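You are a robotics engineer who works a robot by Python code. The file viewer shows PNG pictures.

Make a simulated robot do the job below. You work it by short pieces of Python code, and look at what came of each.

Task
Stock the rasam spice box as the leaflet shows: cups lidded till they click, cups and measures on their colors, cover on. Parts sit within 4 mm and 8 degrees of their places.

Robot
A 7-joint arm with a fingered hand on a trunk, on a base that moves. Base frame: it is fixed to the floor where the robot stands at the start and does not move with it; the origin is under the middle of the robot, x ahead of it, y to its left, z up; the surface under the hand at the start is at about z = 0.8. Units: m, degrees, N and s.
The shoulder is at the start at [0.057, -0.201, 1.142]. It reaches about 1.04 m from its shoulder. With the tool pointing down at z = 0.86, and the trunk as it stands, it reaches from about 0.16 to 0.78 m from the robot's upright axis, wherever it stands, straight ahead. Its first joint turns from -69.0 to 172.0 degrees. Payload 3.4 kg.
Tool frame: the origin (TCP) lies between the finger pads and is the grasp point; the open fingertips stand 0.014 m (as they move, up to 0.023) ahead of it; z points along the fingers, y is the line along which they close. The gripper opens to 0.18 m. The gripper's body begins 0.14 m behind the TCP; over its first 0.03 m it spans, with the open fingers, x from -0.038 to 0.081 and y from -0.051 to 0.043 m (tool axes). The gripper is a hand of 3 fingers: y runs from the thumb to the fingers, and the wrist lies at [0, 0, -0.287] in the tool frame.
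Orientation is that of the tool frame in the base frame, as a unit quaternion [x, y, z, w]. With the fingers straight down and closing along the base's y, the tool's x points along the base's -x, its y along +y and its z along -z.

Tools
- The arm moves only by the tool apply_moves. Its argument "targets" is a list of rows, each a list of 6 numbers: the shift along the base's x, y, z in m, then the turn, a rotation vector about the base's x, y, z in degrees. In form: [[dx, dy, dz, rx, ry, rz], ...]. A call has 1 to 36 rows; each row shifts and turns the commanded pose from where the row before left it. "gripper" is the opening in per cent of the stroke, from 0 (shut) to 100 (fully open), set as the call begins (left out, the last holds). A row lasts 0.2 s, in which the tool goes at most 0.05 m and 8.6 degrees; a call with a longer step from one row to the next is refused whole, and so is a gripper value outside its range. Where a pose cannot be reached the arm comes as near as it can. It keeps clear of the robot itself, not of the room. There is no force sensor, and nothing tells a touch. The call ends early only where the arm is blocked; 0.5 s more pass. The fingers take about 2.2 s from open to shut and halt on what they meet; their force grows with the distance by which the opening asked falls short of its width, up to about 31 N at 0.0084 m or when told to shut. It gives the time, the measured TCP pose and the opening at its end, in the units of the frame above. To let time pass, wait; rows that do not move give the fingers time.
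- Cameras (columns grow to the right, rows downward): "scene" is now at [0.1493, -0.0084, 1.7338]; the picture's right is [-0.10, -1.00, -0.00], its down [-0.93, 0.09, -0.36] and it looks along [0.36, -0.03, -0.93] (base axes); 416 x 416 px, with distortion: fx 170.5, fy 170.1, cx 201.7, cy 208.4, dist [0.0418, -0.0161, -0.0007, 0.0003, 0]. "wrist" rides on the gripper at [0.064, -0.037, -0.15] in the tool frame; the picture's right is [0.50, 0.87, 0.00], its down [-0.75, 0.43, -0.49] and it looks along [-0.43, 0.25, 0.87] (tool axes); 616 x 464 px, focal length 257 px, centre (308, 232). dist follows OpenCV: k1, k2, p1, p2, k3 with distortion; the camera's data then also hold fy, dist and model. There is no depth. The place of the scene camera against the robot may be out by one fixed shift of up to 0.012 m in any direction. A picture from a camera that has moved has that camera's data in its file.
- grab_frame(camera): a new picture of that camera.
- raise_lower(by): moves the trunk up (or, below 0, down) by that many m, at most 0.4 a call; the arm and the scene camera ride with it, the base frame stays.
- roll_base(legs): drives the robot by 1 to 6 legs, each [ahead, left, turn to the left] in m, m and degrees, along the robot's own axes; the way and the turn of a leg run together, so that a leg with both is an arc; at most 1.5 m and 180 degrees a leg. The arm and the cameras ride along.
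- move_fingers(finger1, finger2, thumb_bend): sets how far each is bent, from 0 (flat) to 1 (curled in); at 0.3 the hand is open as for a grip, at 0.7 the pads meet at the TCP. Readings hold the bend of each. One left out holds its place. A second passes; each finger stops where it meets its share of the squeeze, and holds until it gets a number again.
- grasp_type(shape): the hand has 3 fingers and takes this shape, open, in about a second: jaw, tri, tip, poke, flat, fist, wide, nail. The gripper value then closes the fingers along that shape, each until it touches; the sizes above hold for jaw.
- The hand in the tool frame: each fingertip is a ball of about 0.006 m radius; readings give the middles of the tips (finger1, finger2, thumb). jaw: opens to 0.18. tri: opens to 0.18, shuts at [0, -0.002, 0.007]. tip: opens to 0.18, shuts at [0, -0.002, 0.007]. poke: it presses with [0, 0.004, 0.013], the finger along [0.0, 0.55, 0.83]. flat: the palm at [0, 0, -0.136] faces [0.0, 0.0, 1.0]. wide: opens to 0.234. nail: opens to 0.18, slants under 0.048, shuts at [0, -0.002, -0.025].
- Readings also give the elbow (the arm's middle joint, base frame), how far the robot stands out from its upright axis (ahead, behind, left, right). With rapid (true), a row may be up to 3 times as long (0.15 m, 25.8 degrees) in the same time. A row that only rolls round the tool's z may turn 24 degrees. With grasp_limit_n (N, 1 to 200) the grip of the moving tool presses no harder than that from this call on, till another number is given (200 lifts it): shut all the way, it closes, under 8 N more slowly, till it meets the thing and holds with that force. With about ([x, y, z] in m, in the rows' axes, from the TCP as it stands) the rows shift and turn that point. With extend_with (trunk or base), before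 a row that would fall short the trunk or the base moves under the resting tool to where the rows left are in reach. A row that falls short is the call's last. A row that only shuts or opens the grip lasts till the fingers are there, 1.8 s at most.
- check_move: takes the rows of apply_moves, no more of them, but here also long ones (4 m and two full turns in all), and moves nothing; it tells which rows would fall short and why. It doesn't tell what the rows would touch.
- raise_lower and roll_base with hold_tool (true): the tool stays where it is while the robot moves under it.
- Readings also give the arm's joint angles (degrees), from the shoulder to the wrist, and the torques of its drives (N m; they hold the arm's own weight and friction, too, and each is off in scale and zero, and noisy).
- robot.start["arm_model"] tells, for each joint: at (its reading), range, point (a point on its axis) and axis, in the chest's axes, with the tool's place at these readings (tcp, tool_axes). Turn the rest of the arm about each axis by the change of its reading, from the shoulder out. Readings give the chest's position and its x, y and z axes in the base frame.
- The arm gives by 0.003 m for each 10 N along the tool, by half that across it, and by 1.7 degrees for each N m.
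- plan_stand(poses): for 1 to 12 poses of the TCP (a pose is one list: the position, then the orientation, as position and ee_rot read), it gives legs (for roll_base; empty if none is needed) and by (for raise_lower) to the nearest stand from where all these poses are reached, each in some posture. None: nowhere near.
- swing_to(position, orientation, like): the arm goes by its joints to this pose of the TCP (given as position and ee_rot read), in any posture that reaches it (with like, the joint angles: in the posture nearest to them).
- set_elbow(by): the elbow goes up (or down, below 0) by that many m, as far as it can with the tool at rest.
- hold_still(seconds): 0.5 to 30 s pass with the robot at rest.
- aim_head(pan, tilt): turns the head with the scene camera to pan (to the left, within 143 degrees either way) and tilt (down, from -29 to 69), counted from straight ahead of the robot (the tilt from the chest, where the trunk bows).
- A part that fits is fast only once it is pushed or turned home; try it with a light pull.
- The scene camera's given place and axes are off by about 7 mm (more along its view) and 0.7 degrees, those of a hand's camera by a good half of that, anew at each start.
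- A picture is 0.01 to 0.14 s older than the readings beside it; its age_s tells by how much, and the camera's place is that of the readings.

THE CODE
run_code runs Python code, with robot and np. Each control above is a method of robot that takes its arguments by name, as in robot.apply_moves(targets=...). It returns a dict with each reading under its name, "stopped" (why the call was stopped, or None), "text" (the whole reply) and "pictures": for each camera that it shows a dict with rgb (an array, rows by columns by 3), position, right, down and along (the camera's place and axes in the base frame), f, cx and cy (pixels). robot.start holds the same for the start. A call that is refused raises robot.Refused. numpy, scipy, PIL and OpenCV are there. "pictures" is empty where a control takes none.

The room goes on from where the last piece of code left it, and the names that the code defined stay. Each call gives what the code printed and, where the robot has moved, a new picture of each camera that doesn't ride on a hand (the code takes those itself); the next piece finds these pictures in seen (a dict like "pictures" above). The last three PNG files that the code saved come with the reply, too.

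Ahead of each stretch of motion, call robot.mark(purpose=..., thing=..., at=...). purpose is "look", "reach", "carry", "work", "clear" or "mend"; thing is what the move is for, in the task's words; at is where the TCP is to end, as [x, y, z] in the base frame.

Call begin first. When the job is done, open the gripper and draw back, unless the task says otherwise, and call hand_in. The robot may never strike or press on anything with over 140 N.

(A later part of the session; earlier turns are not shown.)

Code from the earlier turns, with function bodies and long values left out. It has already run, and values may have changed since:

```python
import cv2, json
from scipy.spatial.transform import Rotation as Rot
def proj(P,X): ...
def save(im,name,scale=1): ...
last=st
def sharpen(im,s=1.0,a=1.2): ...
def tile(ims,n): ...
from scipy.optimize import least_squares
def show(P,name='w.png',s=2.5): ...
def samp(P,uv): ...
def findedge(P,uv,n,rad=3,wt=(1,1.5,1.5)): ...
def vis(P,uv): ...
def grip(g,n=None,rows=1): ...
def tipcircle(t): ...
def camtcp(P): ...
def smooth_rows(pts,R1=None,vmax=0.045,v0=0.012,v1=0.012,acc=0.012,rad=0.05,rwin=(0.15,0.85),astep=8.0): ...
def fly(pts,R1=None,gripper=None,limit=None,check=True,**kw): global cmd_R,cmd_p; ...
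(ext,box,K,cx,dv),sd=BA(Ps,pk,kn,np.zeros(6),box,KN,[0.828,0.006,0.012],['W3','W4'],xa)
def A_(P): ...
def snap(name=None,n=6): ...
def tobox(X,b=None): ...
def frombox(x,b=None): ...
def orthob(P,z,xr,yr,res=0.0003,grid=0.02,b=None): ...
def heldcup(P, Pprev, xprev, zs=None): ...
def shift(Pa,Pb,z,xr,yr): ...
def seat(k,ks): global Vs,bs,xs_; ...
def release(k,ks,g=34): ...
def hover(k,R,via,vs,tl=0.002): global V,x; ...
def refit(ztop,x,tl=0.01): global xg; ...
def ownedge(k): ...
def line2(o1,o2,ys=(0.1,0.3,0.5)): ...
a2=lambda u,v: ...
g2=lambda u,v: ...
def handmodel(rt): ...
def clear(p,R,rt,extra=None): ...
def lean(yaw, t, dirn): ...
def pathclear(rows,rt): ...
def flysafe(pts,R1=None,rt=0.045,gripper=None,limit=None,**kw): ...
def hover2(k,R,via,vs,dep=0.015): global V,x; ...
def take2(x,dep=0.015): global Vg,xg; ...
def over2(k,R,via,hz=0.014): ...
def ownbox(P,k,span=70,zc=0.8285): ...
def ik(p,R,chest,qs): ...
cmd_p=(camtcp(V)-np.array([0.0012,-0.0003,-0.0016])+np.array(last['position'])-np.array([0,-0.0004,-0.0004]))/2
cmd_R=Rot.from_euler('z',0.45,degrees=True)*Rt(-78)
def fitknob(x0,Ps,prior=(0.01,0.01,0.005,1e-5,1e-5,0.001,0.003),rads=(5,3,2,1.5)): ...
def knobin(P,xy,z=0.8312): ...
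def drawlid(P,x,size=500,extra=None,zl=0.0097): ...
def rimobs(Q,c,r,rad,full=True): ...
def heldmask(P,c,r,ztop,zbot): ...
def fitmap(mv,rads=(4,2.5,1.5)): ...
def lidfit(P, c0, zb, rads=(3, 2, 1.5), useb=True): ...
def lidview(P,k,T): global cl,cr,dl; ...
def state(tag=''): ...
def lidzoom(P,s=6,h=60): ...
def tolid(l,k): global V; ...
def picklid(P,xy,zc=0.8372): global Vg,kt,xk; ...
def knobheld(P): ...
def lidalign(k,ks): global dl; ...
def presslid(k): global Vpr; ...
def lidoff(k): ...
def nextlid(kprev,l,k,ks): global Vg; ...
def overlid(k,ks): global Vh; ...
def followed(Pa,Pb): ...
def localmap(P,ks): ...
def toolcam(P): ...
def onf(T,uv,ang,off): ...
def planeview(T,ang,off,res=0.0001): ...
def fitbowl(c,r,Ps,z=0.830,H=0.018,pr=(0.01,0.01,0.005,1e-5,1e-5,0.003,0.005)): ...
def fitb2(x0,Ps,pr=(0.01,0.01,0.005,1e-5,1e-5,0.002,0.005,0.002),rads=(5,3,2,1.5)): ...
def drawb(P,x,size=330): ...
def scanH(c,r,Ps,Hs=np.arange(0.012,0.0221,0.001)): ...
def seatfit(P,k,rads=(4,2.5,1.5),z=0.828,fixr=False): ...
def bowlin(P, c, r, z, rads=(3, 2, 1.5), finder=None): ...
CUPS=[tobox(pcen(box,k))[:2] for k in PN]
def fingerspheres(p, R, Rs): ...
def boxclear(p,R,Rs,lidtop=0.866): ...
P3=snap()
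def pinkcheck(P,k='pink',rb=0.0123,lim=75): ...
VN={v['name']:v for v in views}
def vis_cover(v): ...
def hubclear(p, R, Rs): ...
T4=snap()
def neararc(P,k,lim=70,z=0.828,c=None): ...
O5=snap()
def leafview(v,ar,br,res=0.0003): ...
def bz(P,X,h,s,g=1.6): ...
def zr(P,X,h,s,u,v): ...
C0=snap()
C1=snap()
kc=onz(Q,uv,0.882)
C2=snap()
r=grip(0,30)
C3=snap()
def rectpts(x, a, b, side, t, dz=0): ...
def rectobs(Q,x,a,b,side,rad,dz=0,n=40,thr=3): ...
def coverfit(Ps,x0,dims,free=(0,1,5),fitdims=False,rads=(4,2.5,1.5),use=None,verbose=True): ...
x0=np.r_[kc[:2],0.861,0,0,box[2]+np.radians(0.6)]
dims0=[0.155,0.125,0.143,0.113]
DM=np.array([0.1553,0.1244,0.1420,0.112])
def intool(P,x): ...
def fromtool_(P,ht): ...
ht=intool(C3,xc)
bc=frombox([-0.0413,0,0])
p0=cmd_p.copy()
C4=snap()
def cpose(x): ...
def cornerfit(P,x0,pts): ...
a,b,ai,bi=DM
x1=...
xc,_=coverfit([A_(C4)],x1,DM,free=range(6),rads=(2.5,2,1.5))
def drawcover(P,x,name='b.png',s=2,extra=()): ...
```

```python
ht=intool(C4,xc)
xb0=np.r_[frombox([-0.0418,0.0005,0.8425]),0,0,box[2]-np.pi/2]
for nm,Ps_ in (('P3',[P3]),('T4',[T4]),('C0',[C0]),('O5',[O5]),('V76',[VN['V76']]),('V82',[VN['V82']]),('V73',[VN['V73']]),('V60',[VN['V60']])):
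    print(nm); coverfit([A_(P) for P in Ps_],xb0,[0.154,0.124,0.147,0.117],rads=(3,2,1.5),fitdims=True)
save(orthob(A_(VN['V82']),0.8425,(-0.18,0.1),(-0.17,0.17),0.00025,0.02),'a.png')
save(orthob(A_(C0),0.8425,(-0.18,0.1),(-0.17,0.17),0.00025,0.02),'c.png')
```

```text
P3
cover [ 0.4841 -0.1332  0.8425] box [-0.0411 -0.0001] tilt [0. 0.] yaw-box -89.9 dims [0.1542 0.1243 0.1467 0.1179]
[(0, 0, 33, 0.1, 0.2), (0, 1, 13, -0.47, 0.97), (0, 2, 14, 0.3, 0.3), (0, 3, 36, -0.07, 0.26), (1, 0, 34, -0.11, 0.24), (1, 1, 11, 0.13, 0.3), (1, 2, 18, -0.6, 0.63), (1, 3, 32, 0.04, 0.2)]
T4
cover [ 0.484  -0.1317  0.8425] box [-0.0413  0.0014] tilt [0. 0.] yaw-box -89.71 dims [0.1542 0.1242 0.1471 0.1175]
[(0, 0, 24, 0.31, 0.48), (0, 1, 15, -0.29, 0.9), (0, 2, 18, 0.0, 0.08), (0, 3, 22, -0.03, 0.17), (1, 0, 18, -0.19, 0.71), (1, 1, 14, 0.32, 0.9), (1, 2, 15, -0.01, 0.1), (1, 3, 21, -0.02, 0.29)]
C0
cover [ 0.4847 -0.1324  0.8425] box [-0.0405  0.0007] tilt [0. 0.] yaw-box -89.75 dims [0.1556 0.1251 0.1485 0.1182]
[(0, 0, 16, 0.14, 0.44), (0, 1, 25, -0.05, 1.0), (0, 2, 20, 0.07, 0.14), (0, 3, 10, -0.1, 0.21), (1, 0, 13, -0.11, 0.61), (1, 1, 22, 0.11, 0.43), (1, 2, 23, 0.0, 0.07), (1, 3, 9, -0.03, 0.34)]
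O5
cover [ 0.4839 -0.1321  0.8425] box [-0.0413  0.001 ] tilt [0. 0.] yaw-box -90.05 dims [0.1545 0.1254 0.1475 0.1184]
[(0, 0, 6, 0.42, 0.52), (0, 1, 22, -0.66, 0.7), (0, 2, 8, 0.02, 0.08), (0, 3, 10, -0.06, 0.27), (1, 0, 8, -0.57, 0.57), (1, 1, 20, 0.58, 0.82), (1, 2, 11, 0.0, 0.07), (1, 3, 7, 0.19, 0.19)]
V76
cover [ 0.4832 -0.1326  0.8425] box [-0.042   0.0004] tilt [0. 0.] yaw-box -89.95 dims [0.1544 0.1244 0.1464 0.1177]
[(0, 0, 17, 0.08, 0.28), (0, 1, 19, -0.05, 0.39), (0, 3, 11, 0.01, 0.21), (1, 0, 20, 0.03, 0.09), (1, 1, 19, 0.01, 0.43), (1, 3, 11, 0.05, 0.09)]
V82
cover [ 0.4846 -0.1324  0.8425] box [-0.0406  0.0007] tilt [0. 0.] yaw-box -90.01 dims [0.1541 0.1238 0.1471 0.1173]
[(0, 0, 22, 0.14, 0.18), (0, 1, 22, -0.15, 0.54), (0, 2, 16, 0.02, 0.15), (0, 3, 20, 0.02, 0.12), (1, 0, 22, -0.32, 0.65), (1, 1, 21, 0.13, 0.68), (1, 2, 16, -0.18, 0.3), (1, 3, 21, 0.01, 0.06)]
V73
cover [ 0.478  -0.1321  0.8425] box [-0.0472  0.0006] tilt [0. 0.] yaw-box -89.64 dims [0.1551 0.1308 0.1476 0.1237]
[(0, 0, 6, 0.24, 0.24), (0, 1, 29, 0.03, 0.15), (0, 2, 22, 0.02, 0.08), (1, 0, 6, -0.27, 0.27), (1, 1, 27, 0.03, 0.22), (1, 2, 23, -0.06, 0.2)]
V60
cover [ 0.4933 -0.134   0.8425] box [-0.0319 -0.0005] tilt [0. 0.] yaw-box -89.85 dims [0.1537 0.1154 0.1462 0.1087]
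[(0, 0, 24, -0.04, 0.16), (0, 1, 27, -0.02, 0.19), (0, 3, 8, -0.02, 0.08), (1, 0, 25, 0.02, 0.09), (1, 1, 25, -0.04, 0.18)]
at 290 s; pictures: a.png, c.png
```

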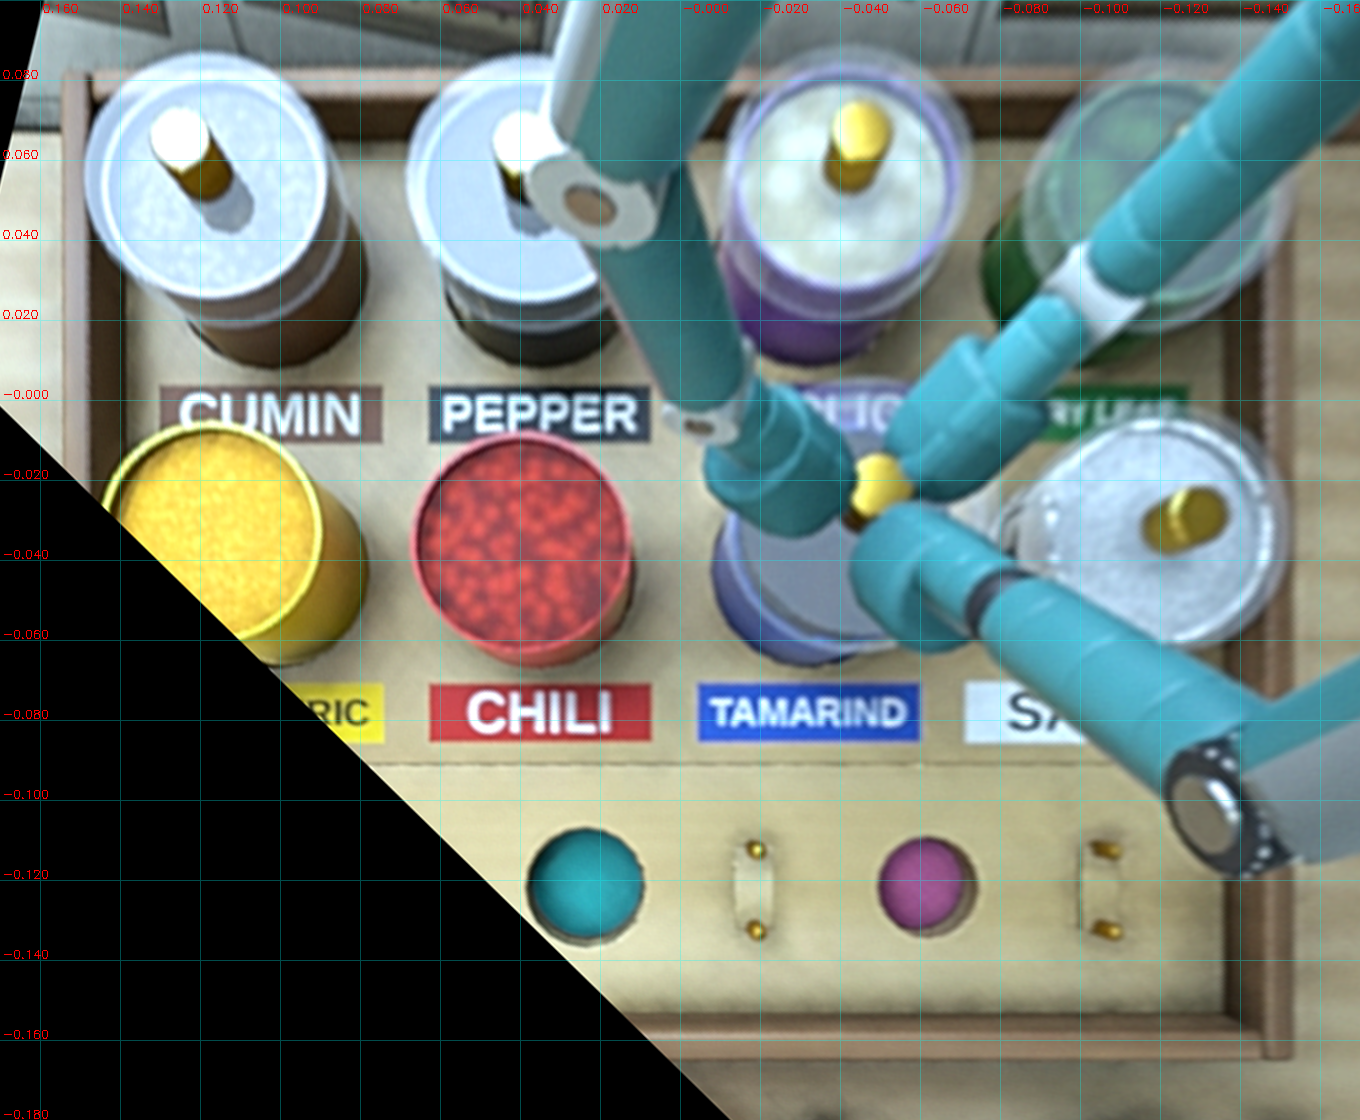

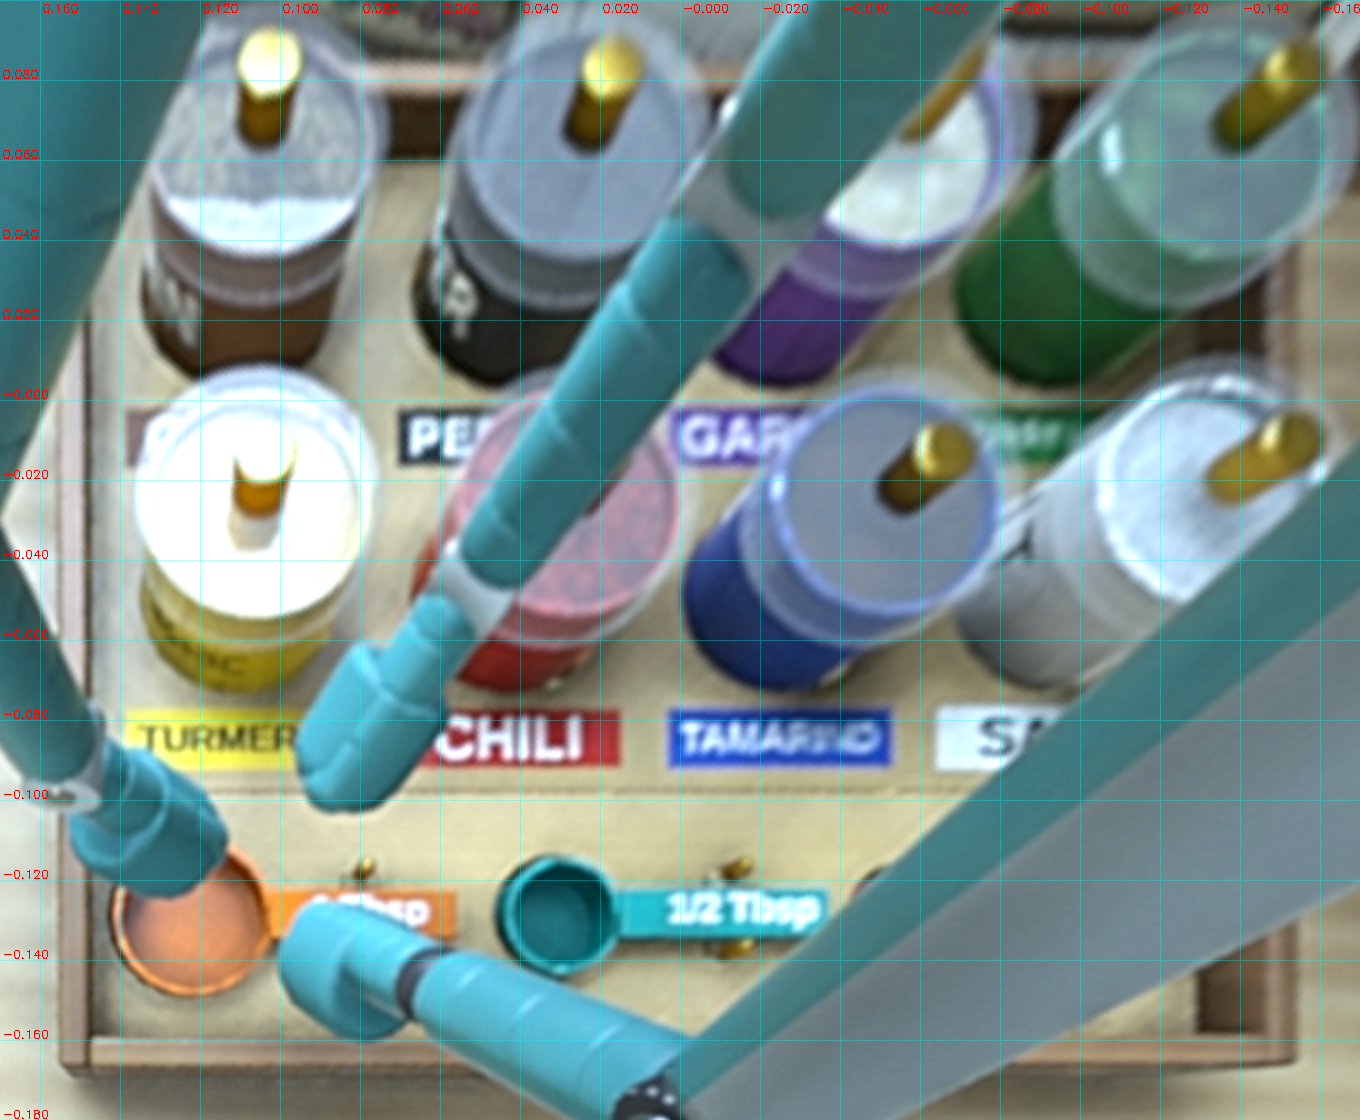

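```python
tt=np.linspace(-1,1,25); z6=np.zeros(6)
CP=np.vstack([rectpts(z6,aa,bb,s,tt,dz) for aa,bb,dz in ((0.154,0.124,0),(0.154,0.124,-0.044),(0.146,0.116,-0.0495),(0.142,0.112,-0.0495)) for s in range(4)])
def coverclear(p,R,off=np.array([0.0025,0.0005,-0.001])):
    X=(R*ht[1]).apply(CP)+p+off+R.apply(ht[0]); B=np.array([tobox(x) for x in X]); dc=1
    for q in CUPS:
        h=np.hypot(B[:,0]-q[0],B[:,1]-q[1])
        for rr,top in ((0.027,0.866),(0.0065,0.878)): dc=min(dc,np.hypot(np.maximum(h-rr,0),np.maximum(B[:,2]-top,0)).min())
    c=clear(p,R,0.013,np.c_[X,np.zeros(len(X))])
    return np.r_[dc,c,X[:,1].min()+0.74,X[:,2].min()]
Rc_t=Rot.from_euler('z',box[2]+np.radians(0.1)-np.pi/2); R1=Rc_t*ht[1].inv(); print('hand lean',np.degrees(np.arccos(-R1.apply([0,0,1])[2])))
ctop=frombox([-0.0411,0.0005,0.938]); tgt=ctop-R1.apply(ht[0])-[0.0025,0.0005,-0.001]; print(tgt)
p0=cmd_p.copy(); pts=[p0+[-0.025,0.03,0.018],np.r_[tgt[:2]+[-0.012,-0.05],p0[2]+0.014],tgt]
kw=dict(v0=0.006,v1=0.006,acc=0.005,vmax=0.025,rad=0.05,rwin=(0.0,0.85),astep=6)
rows,_,_=smooth_rows(pts,R1,**kw); p,R=cmd_p.copy(),cmd_R
for r_ in rows:
    p=p+r_[:3]; R=Rot.from_rotvec(r_[3:],degrees=True)*R; print(p.round(3),(coverclear(p,R)*1000).round(0))
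print(robot.check_move(targets=rows)['text'])
```

```text
hand lean 5.5939405268660085
[ 0.4812 -0.1316  0.9538]
[ 0.485 -0.49   0.969] [104.  42. 130. 144. 100. 891.]
[ 0.479 -0.482  0.973] [ 95.  50. 125. 140.  96. 896.]
[ 0.472 -0.469  0.978] [ 82.  54. 122. 140.  98. 902.]
[ 0.467 -0.449  0.982] [ 66.  52. 120. 140. 109. 907.]
[ 0.465 -0.425  0.984] [ 51.  46. 118. 139. 126. 910.]
[ 0.465 -0.4    0.984] [ 37.  38. 116. 138. 145. 911.]
[ 0.465 -0.376  0.983] [ 33.  32. 116. 138. 166. 911.]
[ 0.466 -0.351  0.983] [ 36.  28. 118. 139. 189. 911.]
[ 0.466 -0.326  0.983] [ 33.  25. 121. 143. 214. 911.]
[ 0.467 -0.302  0.982] [ 34.  25. 126. 149. 240. 911.]
[ 0.467 -0.277  0.982] [ 34.  27. 133. 156. 268. 911.]
[ 0.468 -0.253  0.982] [ 35.  33. 142. 165. 299. 912.]
[ 0.468 -0.228  0.981] [ 35.  42. 152. 176. 330. 912.]
[ 0.469 -0.203  0.979] [ 34.  51. 164. 188. 364. 912.]
[ 0.472 -0.179  0.975] [ 30.  59. 176. 200. 398. 908.]
[ 0.475 -0.16   0.968] [ 25.  67. 190. 212. 420. 903.]
[ 0.478 -0.146  0.962] [ 23.  63. 191. 212. 433. 896.]
[ 0.48  -0.137  0.957] [ 25.  60. 191. 210. 442. 891.]
[ 0.481 -0.132  0.954] [ 23.  57. 191. 209. 447. 889.]
every row is in reach
fingertips at the last pose, as now bent (base frame): [[0.491, -0.125, 0.947], [0.489, -0.144, 0.948], [0.471, -0.13, 0.947]]
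at 290 s; pictures: scene
```

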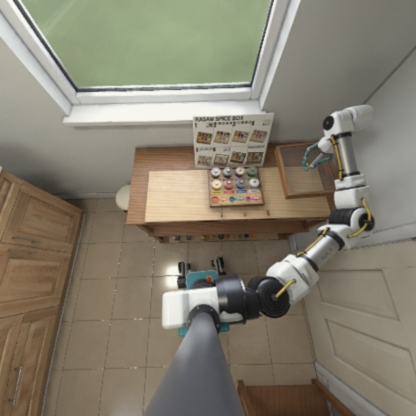

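```python
pts=[p0+[-0.038,0.03,0.016],np.r_[tgt[:2]+[-0.022,-0.05],p0[2]+0.012],tgt]
rows,_,_=smooth_rows(pts,R1,**kw); p,R=cmd_p.copy(),cmd_R; cs=[]
for r_ in rows:
    p=p+r_[:3]; R=Rot.from_rotvec(r_[3:],degrees=True)*R; cs.append(coverclear(p,R))
print((np.min(cs,0)*1000).round(0)); assert np.min(cs,0)[:2].min()>0.02
fly(pts,R1,**kw)
C5=snap(); show(C5,'a.png',2); print(last['fingertips'],last['joint torques'])
xc,_=coverfit([A_(C5)],fromtool_(C5,ht),DM,free=range(6),rads=(4,2.5,1.5)); print(intool(C5,xc)[0])
xb=np.r_[frombox([-0.0411,0.0005,0.8425]),0,0,box[2]+np.radians(0.1)-np.pi/2]
drawcover(C5,xc,extra=[(xb,0.154,0.124,0,(0,0,255)),(xb,0.147,0.117,0,(0,0,255))])
```

```text
[ 23.  34. 128. 144.  95. 888.]
t 294.8 p [ 0.4828 -0.1309  0.9532] err mm [ 1.6  0.7 -0.6] rot err [0.1 0.1 0.2] grip 0.0198 q [96.1, 52.3, -74.3, 112.5, 89.5, -103.0, 69.3] base [-0.1199, 0.1145, 0.6]
[[0.0084, 0.0063, 0.0065], [-0.0115, 0.0076, 0.0063], [0.0002, -0.0128, 0.005]] [22.33, -2.88, 11.06, -3.96, -1.89, -0.07, -0.36]
cover [ 0.4838 -0.1342  0.9395] box [-0.0413 -0.0012] tilt [0.55 0.23] yaw-box -88.66 dims [0.1553 0.1244 0.142  0.112 ]
[(0, 0, 21, 0.05, 0.1), (0, 1, 29, -0.38, 0.41), (0, 2, 6, 0.03, 0.15), (0, 3, 13, 0.98, 0.98), (1, 0, 24, -0.99, 0.99), (1, 1, 30, 0.03, 0.16), (1, 2, 10, 0.17, 0.28), (1, 3, 11, -0.2, 0.5)]
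[-0.0024 -0.0011  0.0144]
at 295 s; pictures: scene, a.png, b.png
```

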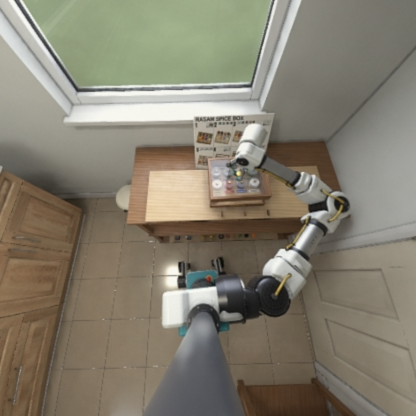

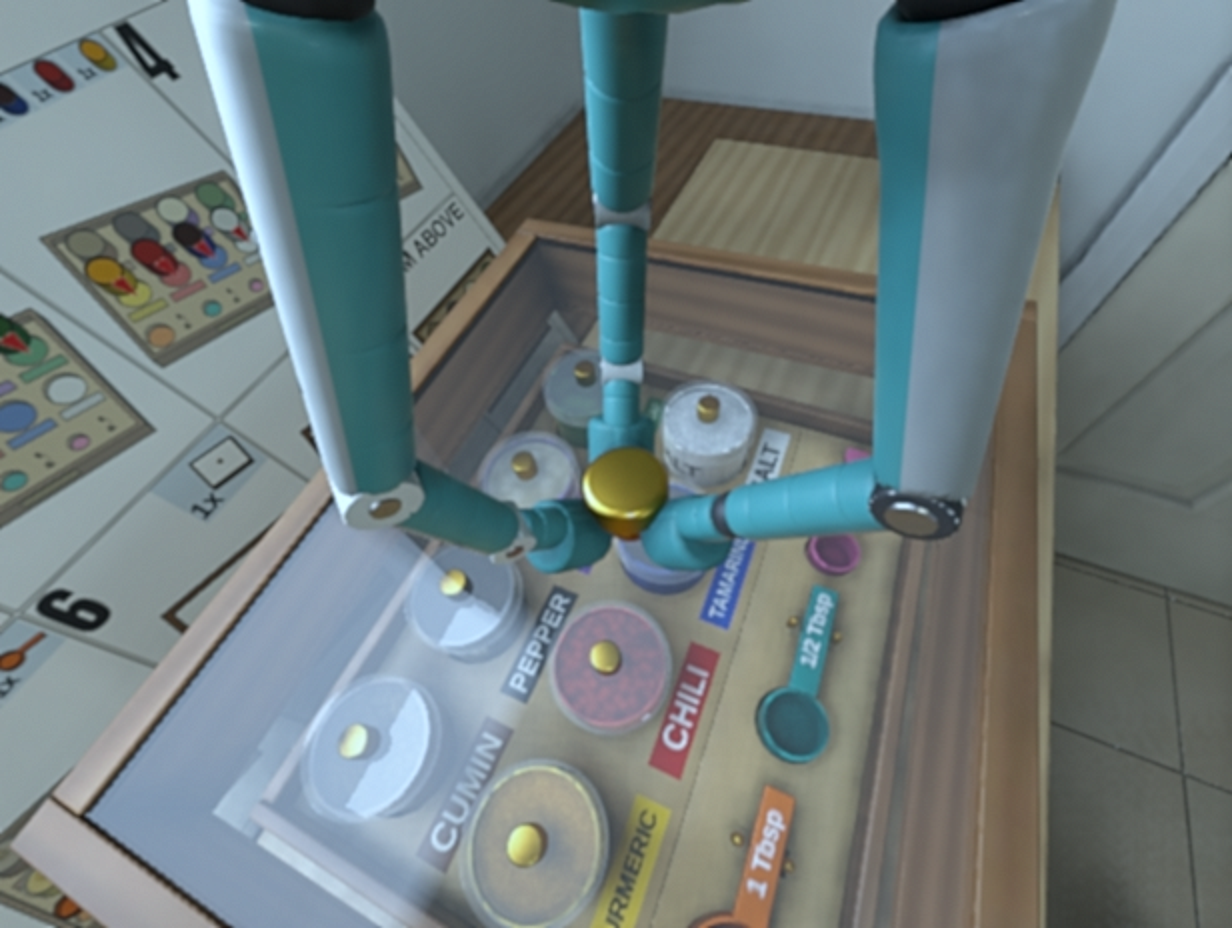

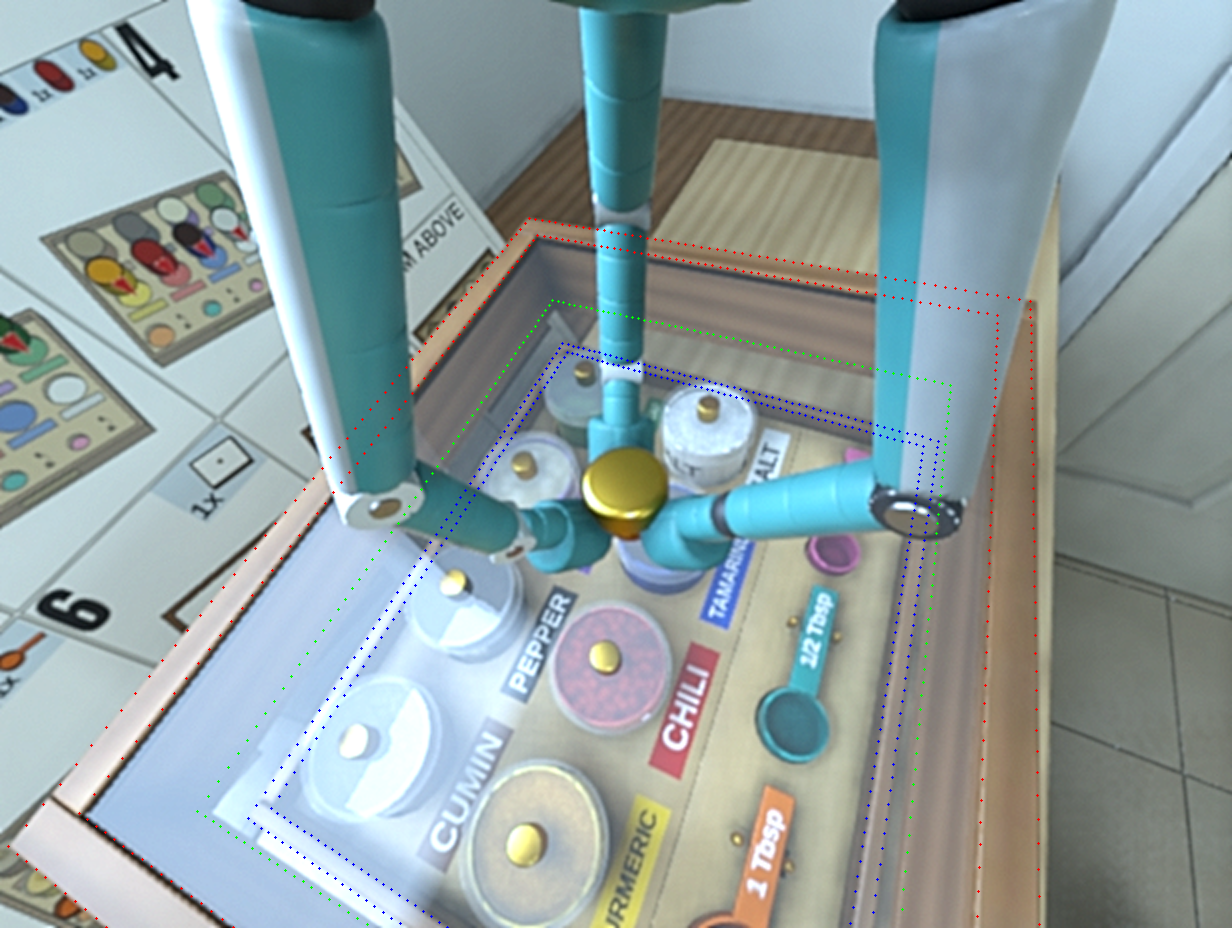

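```python
def strip(Q,x,a,b,side,dz=0,w=0.022,res=0.0001,n=700):
    t=np.linspace(-1.08,1.08,n); rows=[]
    for o in np.arange(w*0.4,-w,-res*2):
        aa,bb=(a+o,b) if side in(0,2) else (a,b+o)
        rows.append(proj(Q,rectpts(x,aa,bb,side,t,dz)))
    uv=np.array(rows).astype(np.float32); im=np.clip(cv2.remap(Q['rgb'],uv[...,0],uv[...,1],cv2.INTER_CUBIC)*1.4,0,255).astype(np.uint8)
    im=cv2.resize(im,None,fx=2,fy=1.0)
    for o in (0,0.012,0.007): 
        r_=int(round((w*0.4+o)/(res*2))); im[r_,::12]=(255,0,0) if o!=0.007 else (0,0,255)
    return im
Q=A_(C5)
save(np.vstack([strip(Q,xc,0.154,0.124,s) for s in range(4)]+[strip(Q,xc,0.154,0.124,s,-0.0495) for s in range(4)]),'a.png')
save(np.vstack([strip(Q,xb,0.154,0.124,s) for s in range(4)]),'b.png')
```

```text
at 295 s; pictures: a.png, b.png
```

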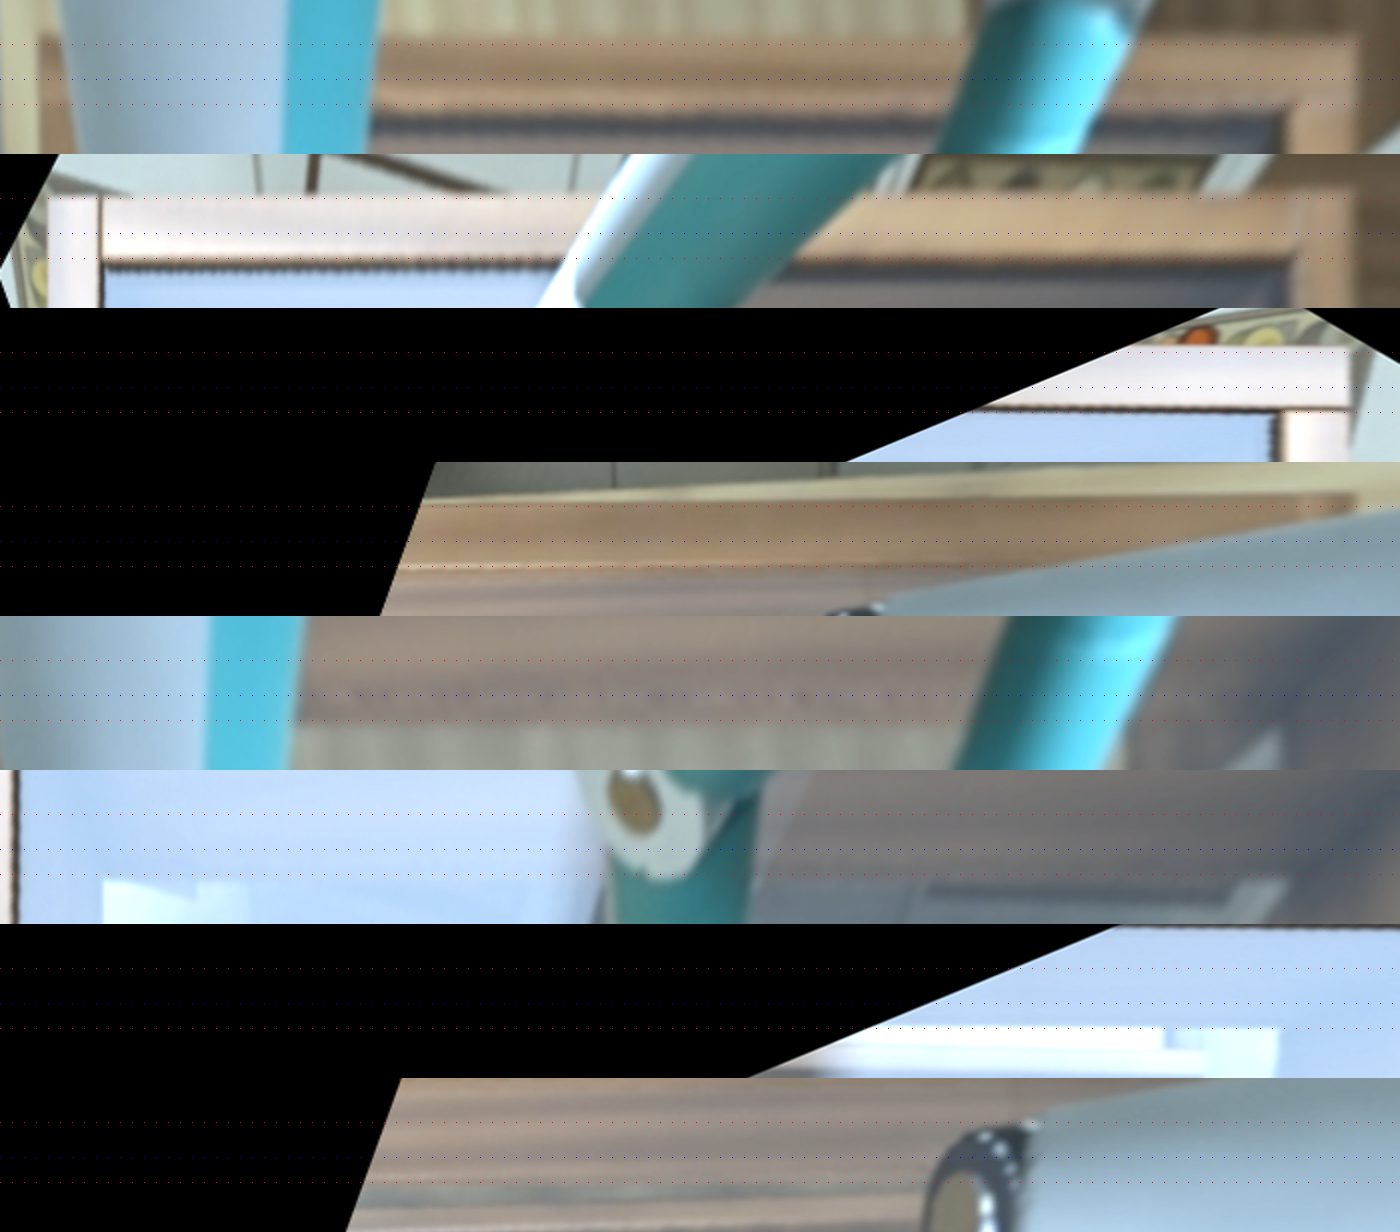

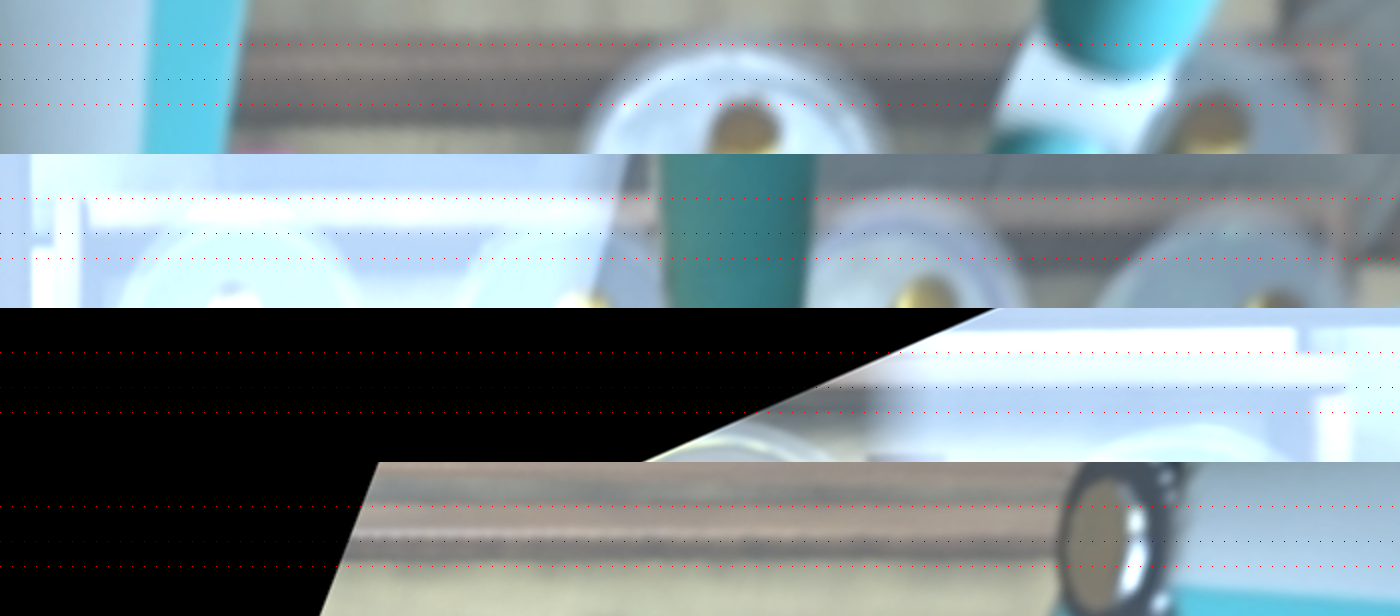

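```python
def segedge(Q,X0,X1,rad,thr=1.2,n=14,wt=(1,1.5,1.5)):
    # averaged profile across the image line of a 3-D segment; returns point on edge and normal
    X=X0+(X1-X0)*np.linspace(0,1,n)[:,None]; uv=proj(Q,X)
    if uv.min()<-5000 or not vis(Q,uv).all(): return None
    d=uv[-1]-uv[0]; d/=np.linalg.norm(d); nn=np.array([d[1],-d[0]]); ts=np.arange(-rad-1,rad+1.01,0.125)
    v=samp(Q,uv[:,None,:]+ts[None,:,None]*nn).mean(0)*np.array(wt); g=np.linalg.norm(v[8:]-v[:-8],axis=1); t=ts[4:-4]
    i=g.argmax()
    if i in(0,len(g)-1) or g[i]<thr: return None
    w=np.clip(g-0.7*g[i],0,None)*(abs(t-t[i])<1.2); return uv.mean(0)+nn*(w@t/w.sum()),nn,g[i]
def rectsegs(a,b,dz,tag,sides=range(4),m=10,c=(0,0),lim=0.92):
    out=[]; ts=np.linspace(-lim,lim,m+1)
    for s in sides:
        Pp=rectpts(z6,a,b,s,ts,dz)+[c[0],c[1],0]; out+=[((tag,s),Pp[i],Pp[i+1]) for i in range(m)]
    return out
def posefit(Q,x0,model,p0=(),psig=(),rads=(2.5,1.5,1.25),xsig=(0.01,0.01,0.01,0.1,0.1,0.1),verbose=True,thr=1.2):
    x=np.array(x0,float); p=np.array(p0,float)
    for rad in rads:
        R=cpose(x); M=model(p); ob=[(i,segedge(Q,R.apply(m[1])+x[:3],R.apply(m[2])+x[:3],rad,thr)) for i,m in enumerate(M)]; ob=[(i,o) for i,o in ob if o]
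        I=[i for i,_ in ob]; E=np.array([o[0] for _,o in ob]); N=np.array([o[1] for _,o in ob])
        def f(u):
            M=model(u[6:]); X0=np.array([M[i][1] for i in I]); X1=np.array([M[i][2] for i in I]); R=cpose(u)
            return np.r_[(((proj(Q,R.apply(X0)+u[:3])+proj(Q,R.apply(X1)+u[:3]))/2-E)*N).sum(1),(u[:6]-x0)/np.array(xsig)*0.2,(u[6:]-p0)/np.array(psig)*0.2]
        o=least_squares(f,np.r_[x,p],loss='cauchy',f_scale=0.25,x_scale=0.001); x,p=o.x[:6],o.x[6:]
    if verbose:
        cov=np.linalg.inv(o.jac.T@o.jac)*0.04; sd=np.sqrt(np.diag(cov))
        print('pos',x[:3],'box',tobox(x[:3])[:2],'tilt',np.degrees(x[3:5]).round(2),'yaw',round(np.degrees(x[5]-box[2]),2),'p',p,'sd',(sd[:3]*1000).round(2),np.degrees(sd[3:6]).round(2))
        tags=[M[i][0] for i in I]; print({t:(tags.count(t),round(float(np.median([o.fun[j] for j in range(len(I)) if tags[j]==t])),2)) for t in dict.fromkeys(tags)})
    return x,p
def covmodel(p): return rectsegs(0.154,0.124,-0.0003,'out')+rectsegs(0.142,0.112,p[0],'in')+rectsegs(0.142+p[1],0.112+p[1],p[2],'lip')
for P,xx in ((C2,np.r_[0.5145,-0.4922,0.862,0,0,box[2]+np.radians(0.6)]),(C4,fromtool_(C4,ht)+[0,0,0.001,0,0,0]),(C5,xc+[0,0,0.001,0,0,0])):
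    xr,pr=posefit(A_(P),xx,covmodel,(-0.0015,-0.0005,-0.051),(0.002,0.002,0.003)); print(intool(P,xr)[0])
save(np.vstack([strip(Q,xr,0.154,0.124,s) for s in range(4)]+[strip(Q,xr,0.154,0.124,s,pr[2]) for s in range(4)]),'a.png')
save(orthob(A_(VN['V82']),0.828,(-0.18,0.1),(-0.17,0.17),0.00025,0.02),'b.png')
```

```text
pos [ 0.5136 -0.4929  0.8626] box [ 0.0076 -0.3578] tilt [-0.05 -0.29] yaw 0.37 p [-0.0027  0.0001 -0.0528] sd [0.21 0.2  0.1 ] [0.14 0.07 0.07]
{('out', 0): (4, -0.12), ('out', 1): (6, -0.05), ('out', 3): (3, -0.03), ('in', 0): (4, 0.06), ('in', 1): (6, 0.85), ('in', 2): (1, -0.05), ('in', 3): (3, 0.02), ('lip', 0): (2, 0.01), ('lip', 1): (1, 0.29), ('lip', 2): (1, 0.09), ('lip', 3): (4, 0.1)}
[-0.0009 -0.0002  0.0165]
pos [ 0.491  -0.4929  0.953 ] box [-0.0149 -0.359 ] tilt [-5.95  1.06] yaw -0.74 p [-0.0014 -0.0026 -0.0487] sd [0.52 0.26 0.15] [0.17 0.15 0.12]
{('out', 0): (4, 0.02), ('out', 1): (5, -0.03), ('out', 2): (1, 0.12), ('out', 3): (2, 1.42), ('in', 0): (5, -0.2), ('in', 1): (4, -0.18), ('in', 3): (2, 0.28), ('lip', 0): (3, 0.14), ('lip', 1): (5, 0.03), ('lip', 2): (1, -0.68), ('lip', 3): (3, -0.01)}
[ 0.0022 -0.0005  0.0129]
pos [ 0.4838 -0.1322  0.9412] box [-0.0414  0.0008] tilt [0.14 0.56] yaw -88.89 p [-0.0025 -0.0008 -0.0511] sd [0.17 0.24 0.1 ] [0.07 0.11 0.07]
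{('out', 0): (4, -0.1), ('out', 1): (7, -0.2), ('out', 2): (1, 0.29), ('out', 3): (3, 0.01), ('in', 0): (5, -0.03), ('in', 1): (7, -0.84), ('in', 3): (2, 0.07), ('lip', 0): (6, 0.05), ('lip', 1): (5, 0.24), ('lip', 2): (3, -0.07), ('lip', 3): (3, -0.06)}
[-0.0005 -0.0012  0.0126]
at 295 s; pictures: a.png, b.png
```

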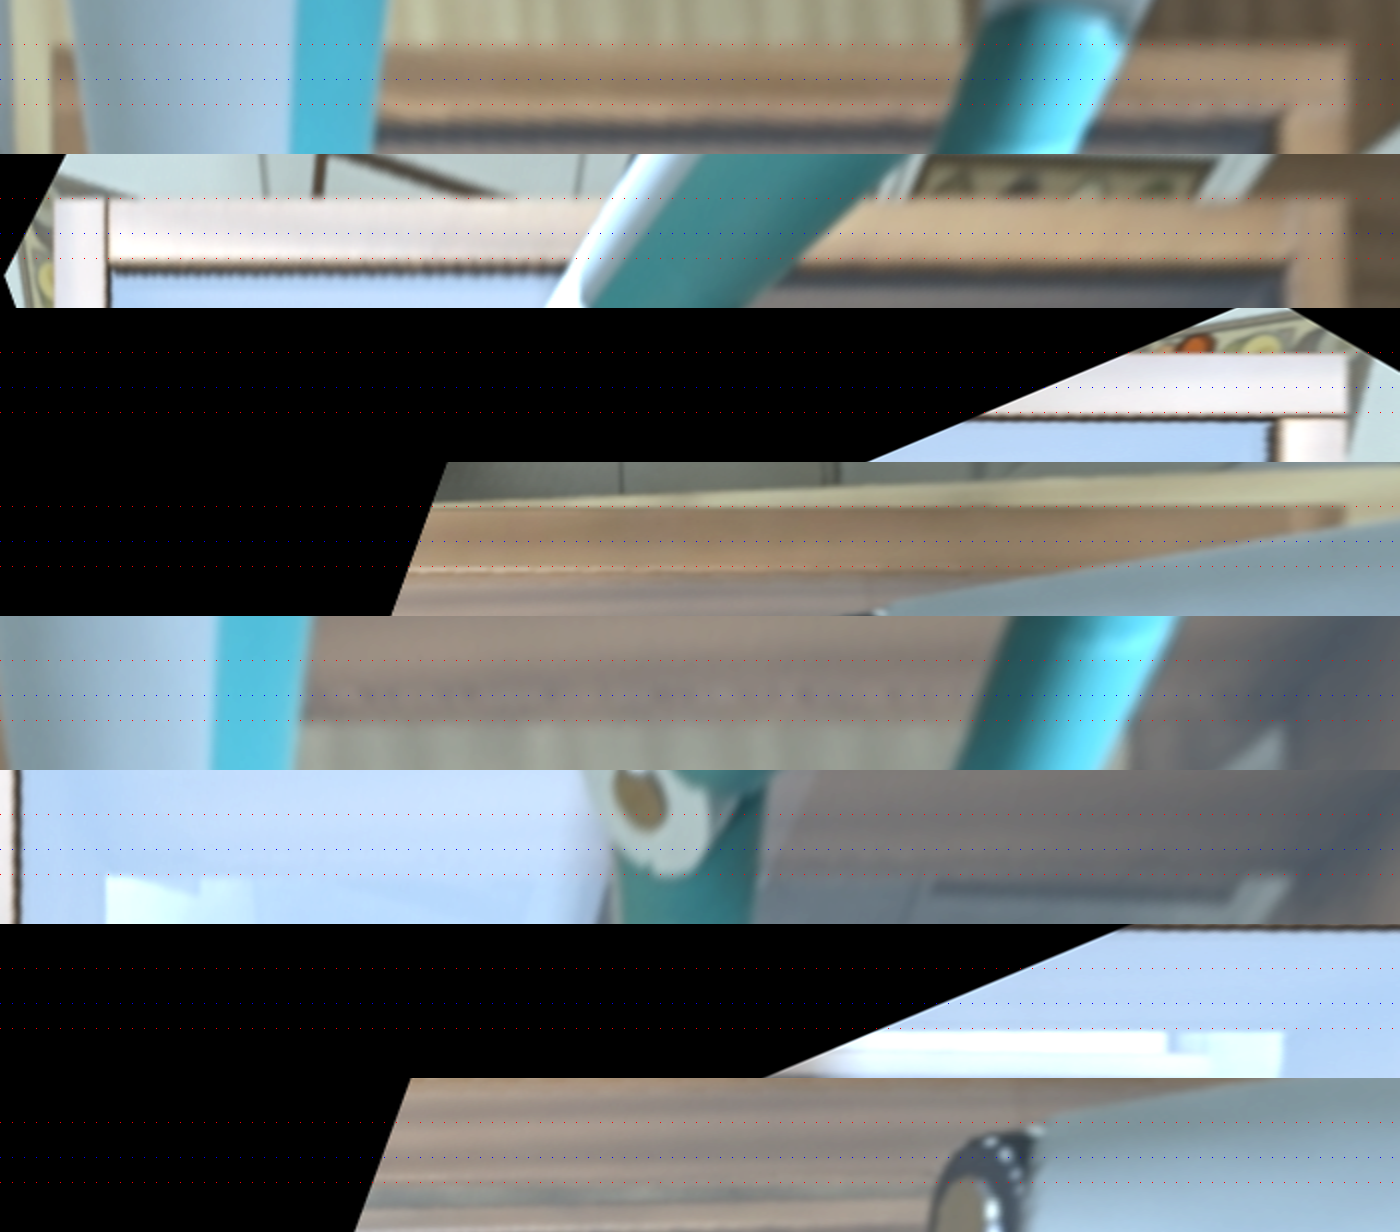

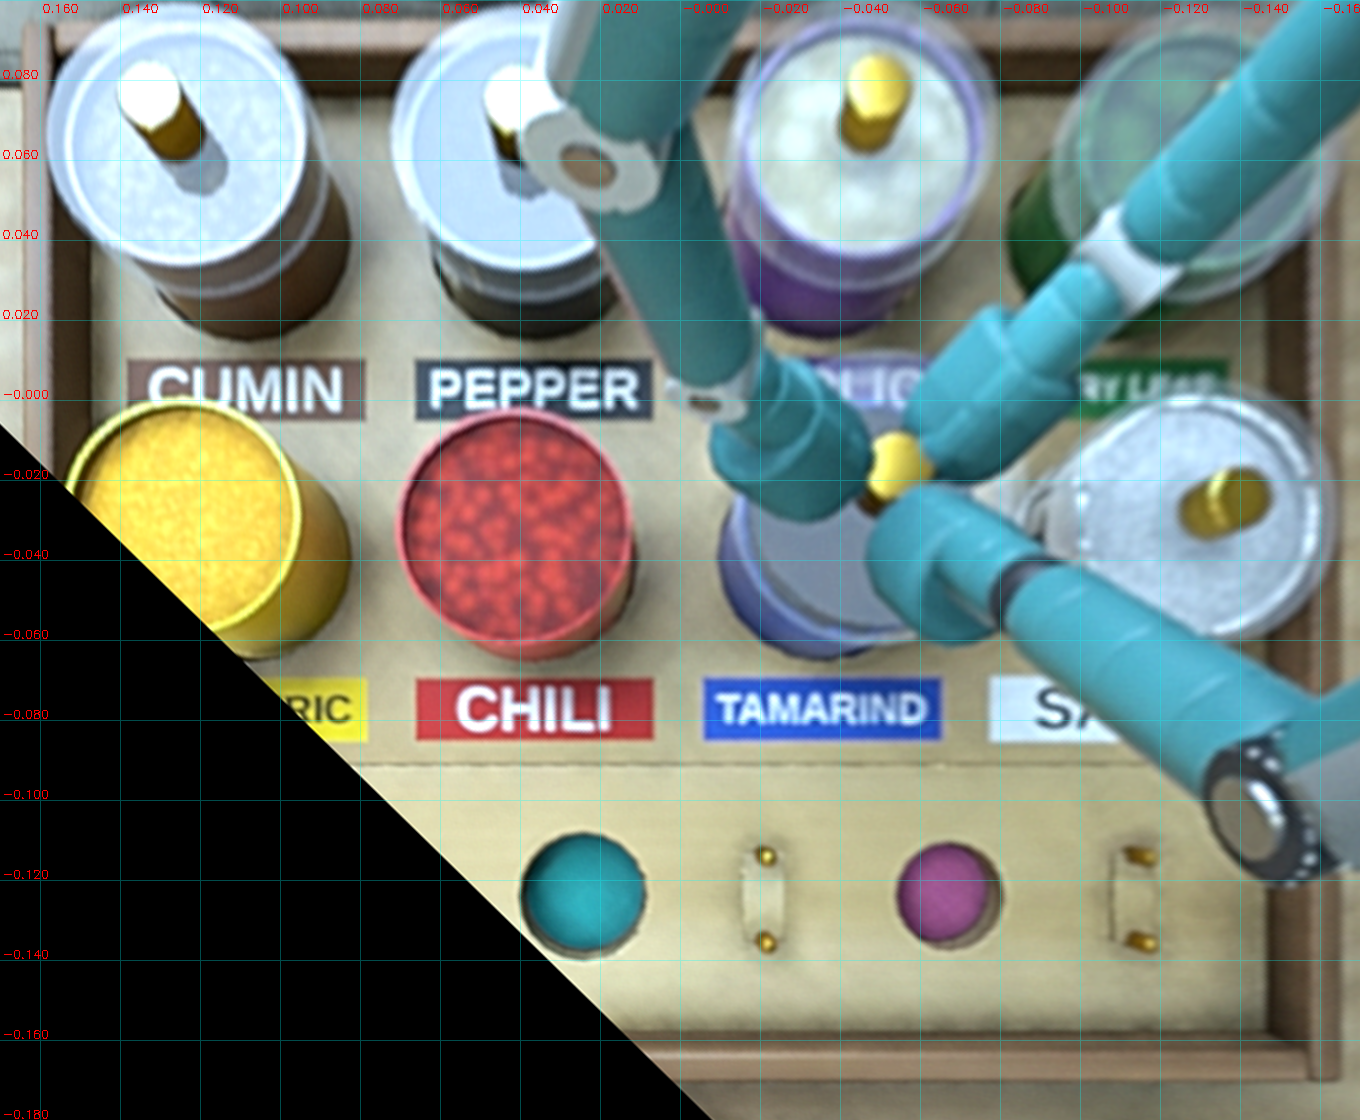

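```python
def labsegs(p):
    out=[]
    for v,tg in ((-0.0362+p[0],'labF'),(0.0438+p[0],'labB')):
        for u in (-0.1075,-0.0358,0.0358,0.1075):
            out+=rectsegs(0.0298,0.00775,-0.0145,tg,sides=(1,3),m=3,c=(u,v),lim=0.9)+rectsegs(0.0298,0.00775,-0.0145,tg,sides=(0,2),m=1,c=(u,v),lim=0.7)
    return out
def boxmodel(p): return labsegs(p)+rectsegs(0.154,0.124,-0.0003,'out',m=12)+rectsegs(0.147,0.117,-0.0145,'deck',m=12)
for P in (VN['V82'],VN['V76'],P3,T4,C0): posefit(A_(P),xb,boxmodel,(0,),(0.001,),thr=2)
print('C5'); xb5,_=posefit(A_(C5),xb,boxmodel,(0,),(0.0001,),thr=1.5)
def relpose(xc,xb):
    Rb=cpose(xb); Rr=Rb.inv()*cpose(xc); lip=cpose(xc).apply([0,0,-0.051])+xc[:3]
    d=Rb.inv().apply(lip-xb[:3]); print('lip centre in box (right, back, up) mm',(d*1000).round(1),'rot',Rr.as_rotvec(degrees=True).round(2)); return d,Rr
relpose(xr,xb5)
```

```text
pos [ 0.4846 -0.1323  0.8426] box [-0.0406  0.0007] tilt [-0.05 -0.06] yaw -89.87 p [-0.0004] sd [0.18 0.13 0.15] [0.08 0.16 0.04]
{('labF', 1): (7, 0.01), ('labF', 0): (3, -0.05), ('labF', 3): (6, 0.1), ('labF', 2): (2, 0.43), ('labB', 1): (5, 0.23), ('labB', 3): (8, -0.52), ('labB', 0): (2, 0.15), ('labB', 2): (2, 0.02), ('out', 0): (6, 0.22), ('out', 1): (7, 0.13), ('out', 2): (4, -0.08), ('out', 3): (5, 0.21), ('deck', 0): (4, -0.11), ('deck', 1): (4, 0.66), ('deck', 2): (3, 1.04), ('deck', 3): (6, -0.15)}
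pos [ 0.4825 -0.1318  0.8433] box [-0.0427  0.0012] tilt [ 0.03 -0.5 ] yaw -89.79 p [0.] sd [0.28 0.11 0.15] [0.11 0.18 0.06]
{('labF', 1): (7, -0.17), ('labF', 0): (3, 0.35), ('labF', 3): (6, 0.55), ('labF', 2): (2, 0.11), ('labB', 1): (6, 0.09), ('labB', 0): (2, -0.13), ('labB', 3): (4, -0.05), ('labB', 2): (2, 0.45), ('out', 0): (3, 1.08), ('out', 1): (5, -0.14), ('out', 3): (3, 0.48), ('deck', 0): (4, -0.13), ('deck', 1): (2, 0.85), ('deck', 3): (3, -0.12)}
pos [ 0.484  -0.1328  0.8429] box [-0.0412  0.0003] tilt [-0.35 -0.26] yaw -89.96 p [-0.0004] sd [0.05 0.26 0.09] [0.13 0.09 0.06]
{('labF', 1): (6, -0.19), ('labF', 3): (6, 0.12), ('labF', 2): (1, -1.04), ('labF', 0): (1, 0.8), ('labB', 0): (2, 0.15), ('labB', 1): (1, -0.21), ('labB', 2): (2, -0.26), ('out', 0): (10, 0.07), ('out', 1): (3, -0.01), ('out', 2): (4, -0.14), ('out', 3): (11, 0.1), ('deck', 0): (9, -0.77), ('deck', 1): (2, 0.86), ('deck', 2): (4, -0.0), ('deck', 3): (6, -0.05)}
pos [ 0.4838 -0.1321  0.8431] box [-0.0415  0.0009] tilt [0.27 0.02] yaw -89.68 p [-0.0002] sd [0.1  0.16 0.11] [0.1  0.08 0.08]
{('labF', 1): (7, -0.18), ('labF', 3): (6, 0.51), ('labF', 0): (2, 0.46), ('labF', 2): (1, -0.37), ('labB', 0): (1, 0.6), ('labB', 1): (2, -0.75), ('labB', 3): (3, -0.03), ('labB', 2): (1, 0.07), ('out', 0): (5, 0.05), ('out', 1): (2, 0.07), ('out', 2): (5, -0.07), ('out', 3): (6, 0.1), ('deck', 0): (3, -0.36), ('deck', 1): (2, 0.12), ('deck', 2): (4, 0.85), ('deck', 3): (4, -0.16)}
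pos [ 0.483  -0.1312  0.8429] box [-0.0423  0.0017] tilt [-1.08  1.29] yaw -90.1 p [0.0009] sd [0.14 0.11 0.31] [0.1  0.14 0.07]
{('labF', 1): (8, -0.2), ('labF', 3): (6, 0.34), ('labF', 0): (2, 0.03), ('labF', 2): (2, -0.1), ('labB', 1): (7, -0.09), ('labB', 3): (5, -0.24), ('labB', 2): (3, -0.09), ('out', 0): (4, 0.21), ('out', 1): (5, -0.04), ('out', 2): (4, 0.26), ('out', 3): (2, -0.01), ('deck', 0): (2, -0.2), ('deck', 1): (2, -0.65), ('deck', 2): (6, -1.7)}
C5
pos [ 0.484  -0.1334  0.8438] box [-0.0412 -0.0003] tilt [-0.12 -0.29] yaw -89.72 p [-0.0001] sd [0.17 0.1  0.15] [0.11 0.18 0.04]
{('labF', 1): (8, -0.17), ('labF', 3): (7, 0.21), ('labF', 0): (3, -0.08), ('labF', 2): (2, 0.23), ('labB', 3): (7, 0.06), ('labB', 0): (3, 0.06), ('labB', 2): (3, 0.01), ('labB', 1): (2, -0.07), ('out', 0): (7, 0.31), ('out', 1): (9, 0.12), ('out', 2): (3, -0.09), ('out', 3): (5, -0.0), ('deck', 0): (5, -0.15), ('deck', 1): (4, 0.71), ('deck', 3): (5, -0.17)}
lip centre in box (right, back, up) mm [-1.2 -0.5 46.4] rot [-0.87  0.23  0.83]
at 295 s; pictures: none, as the robot has not moved
```

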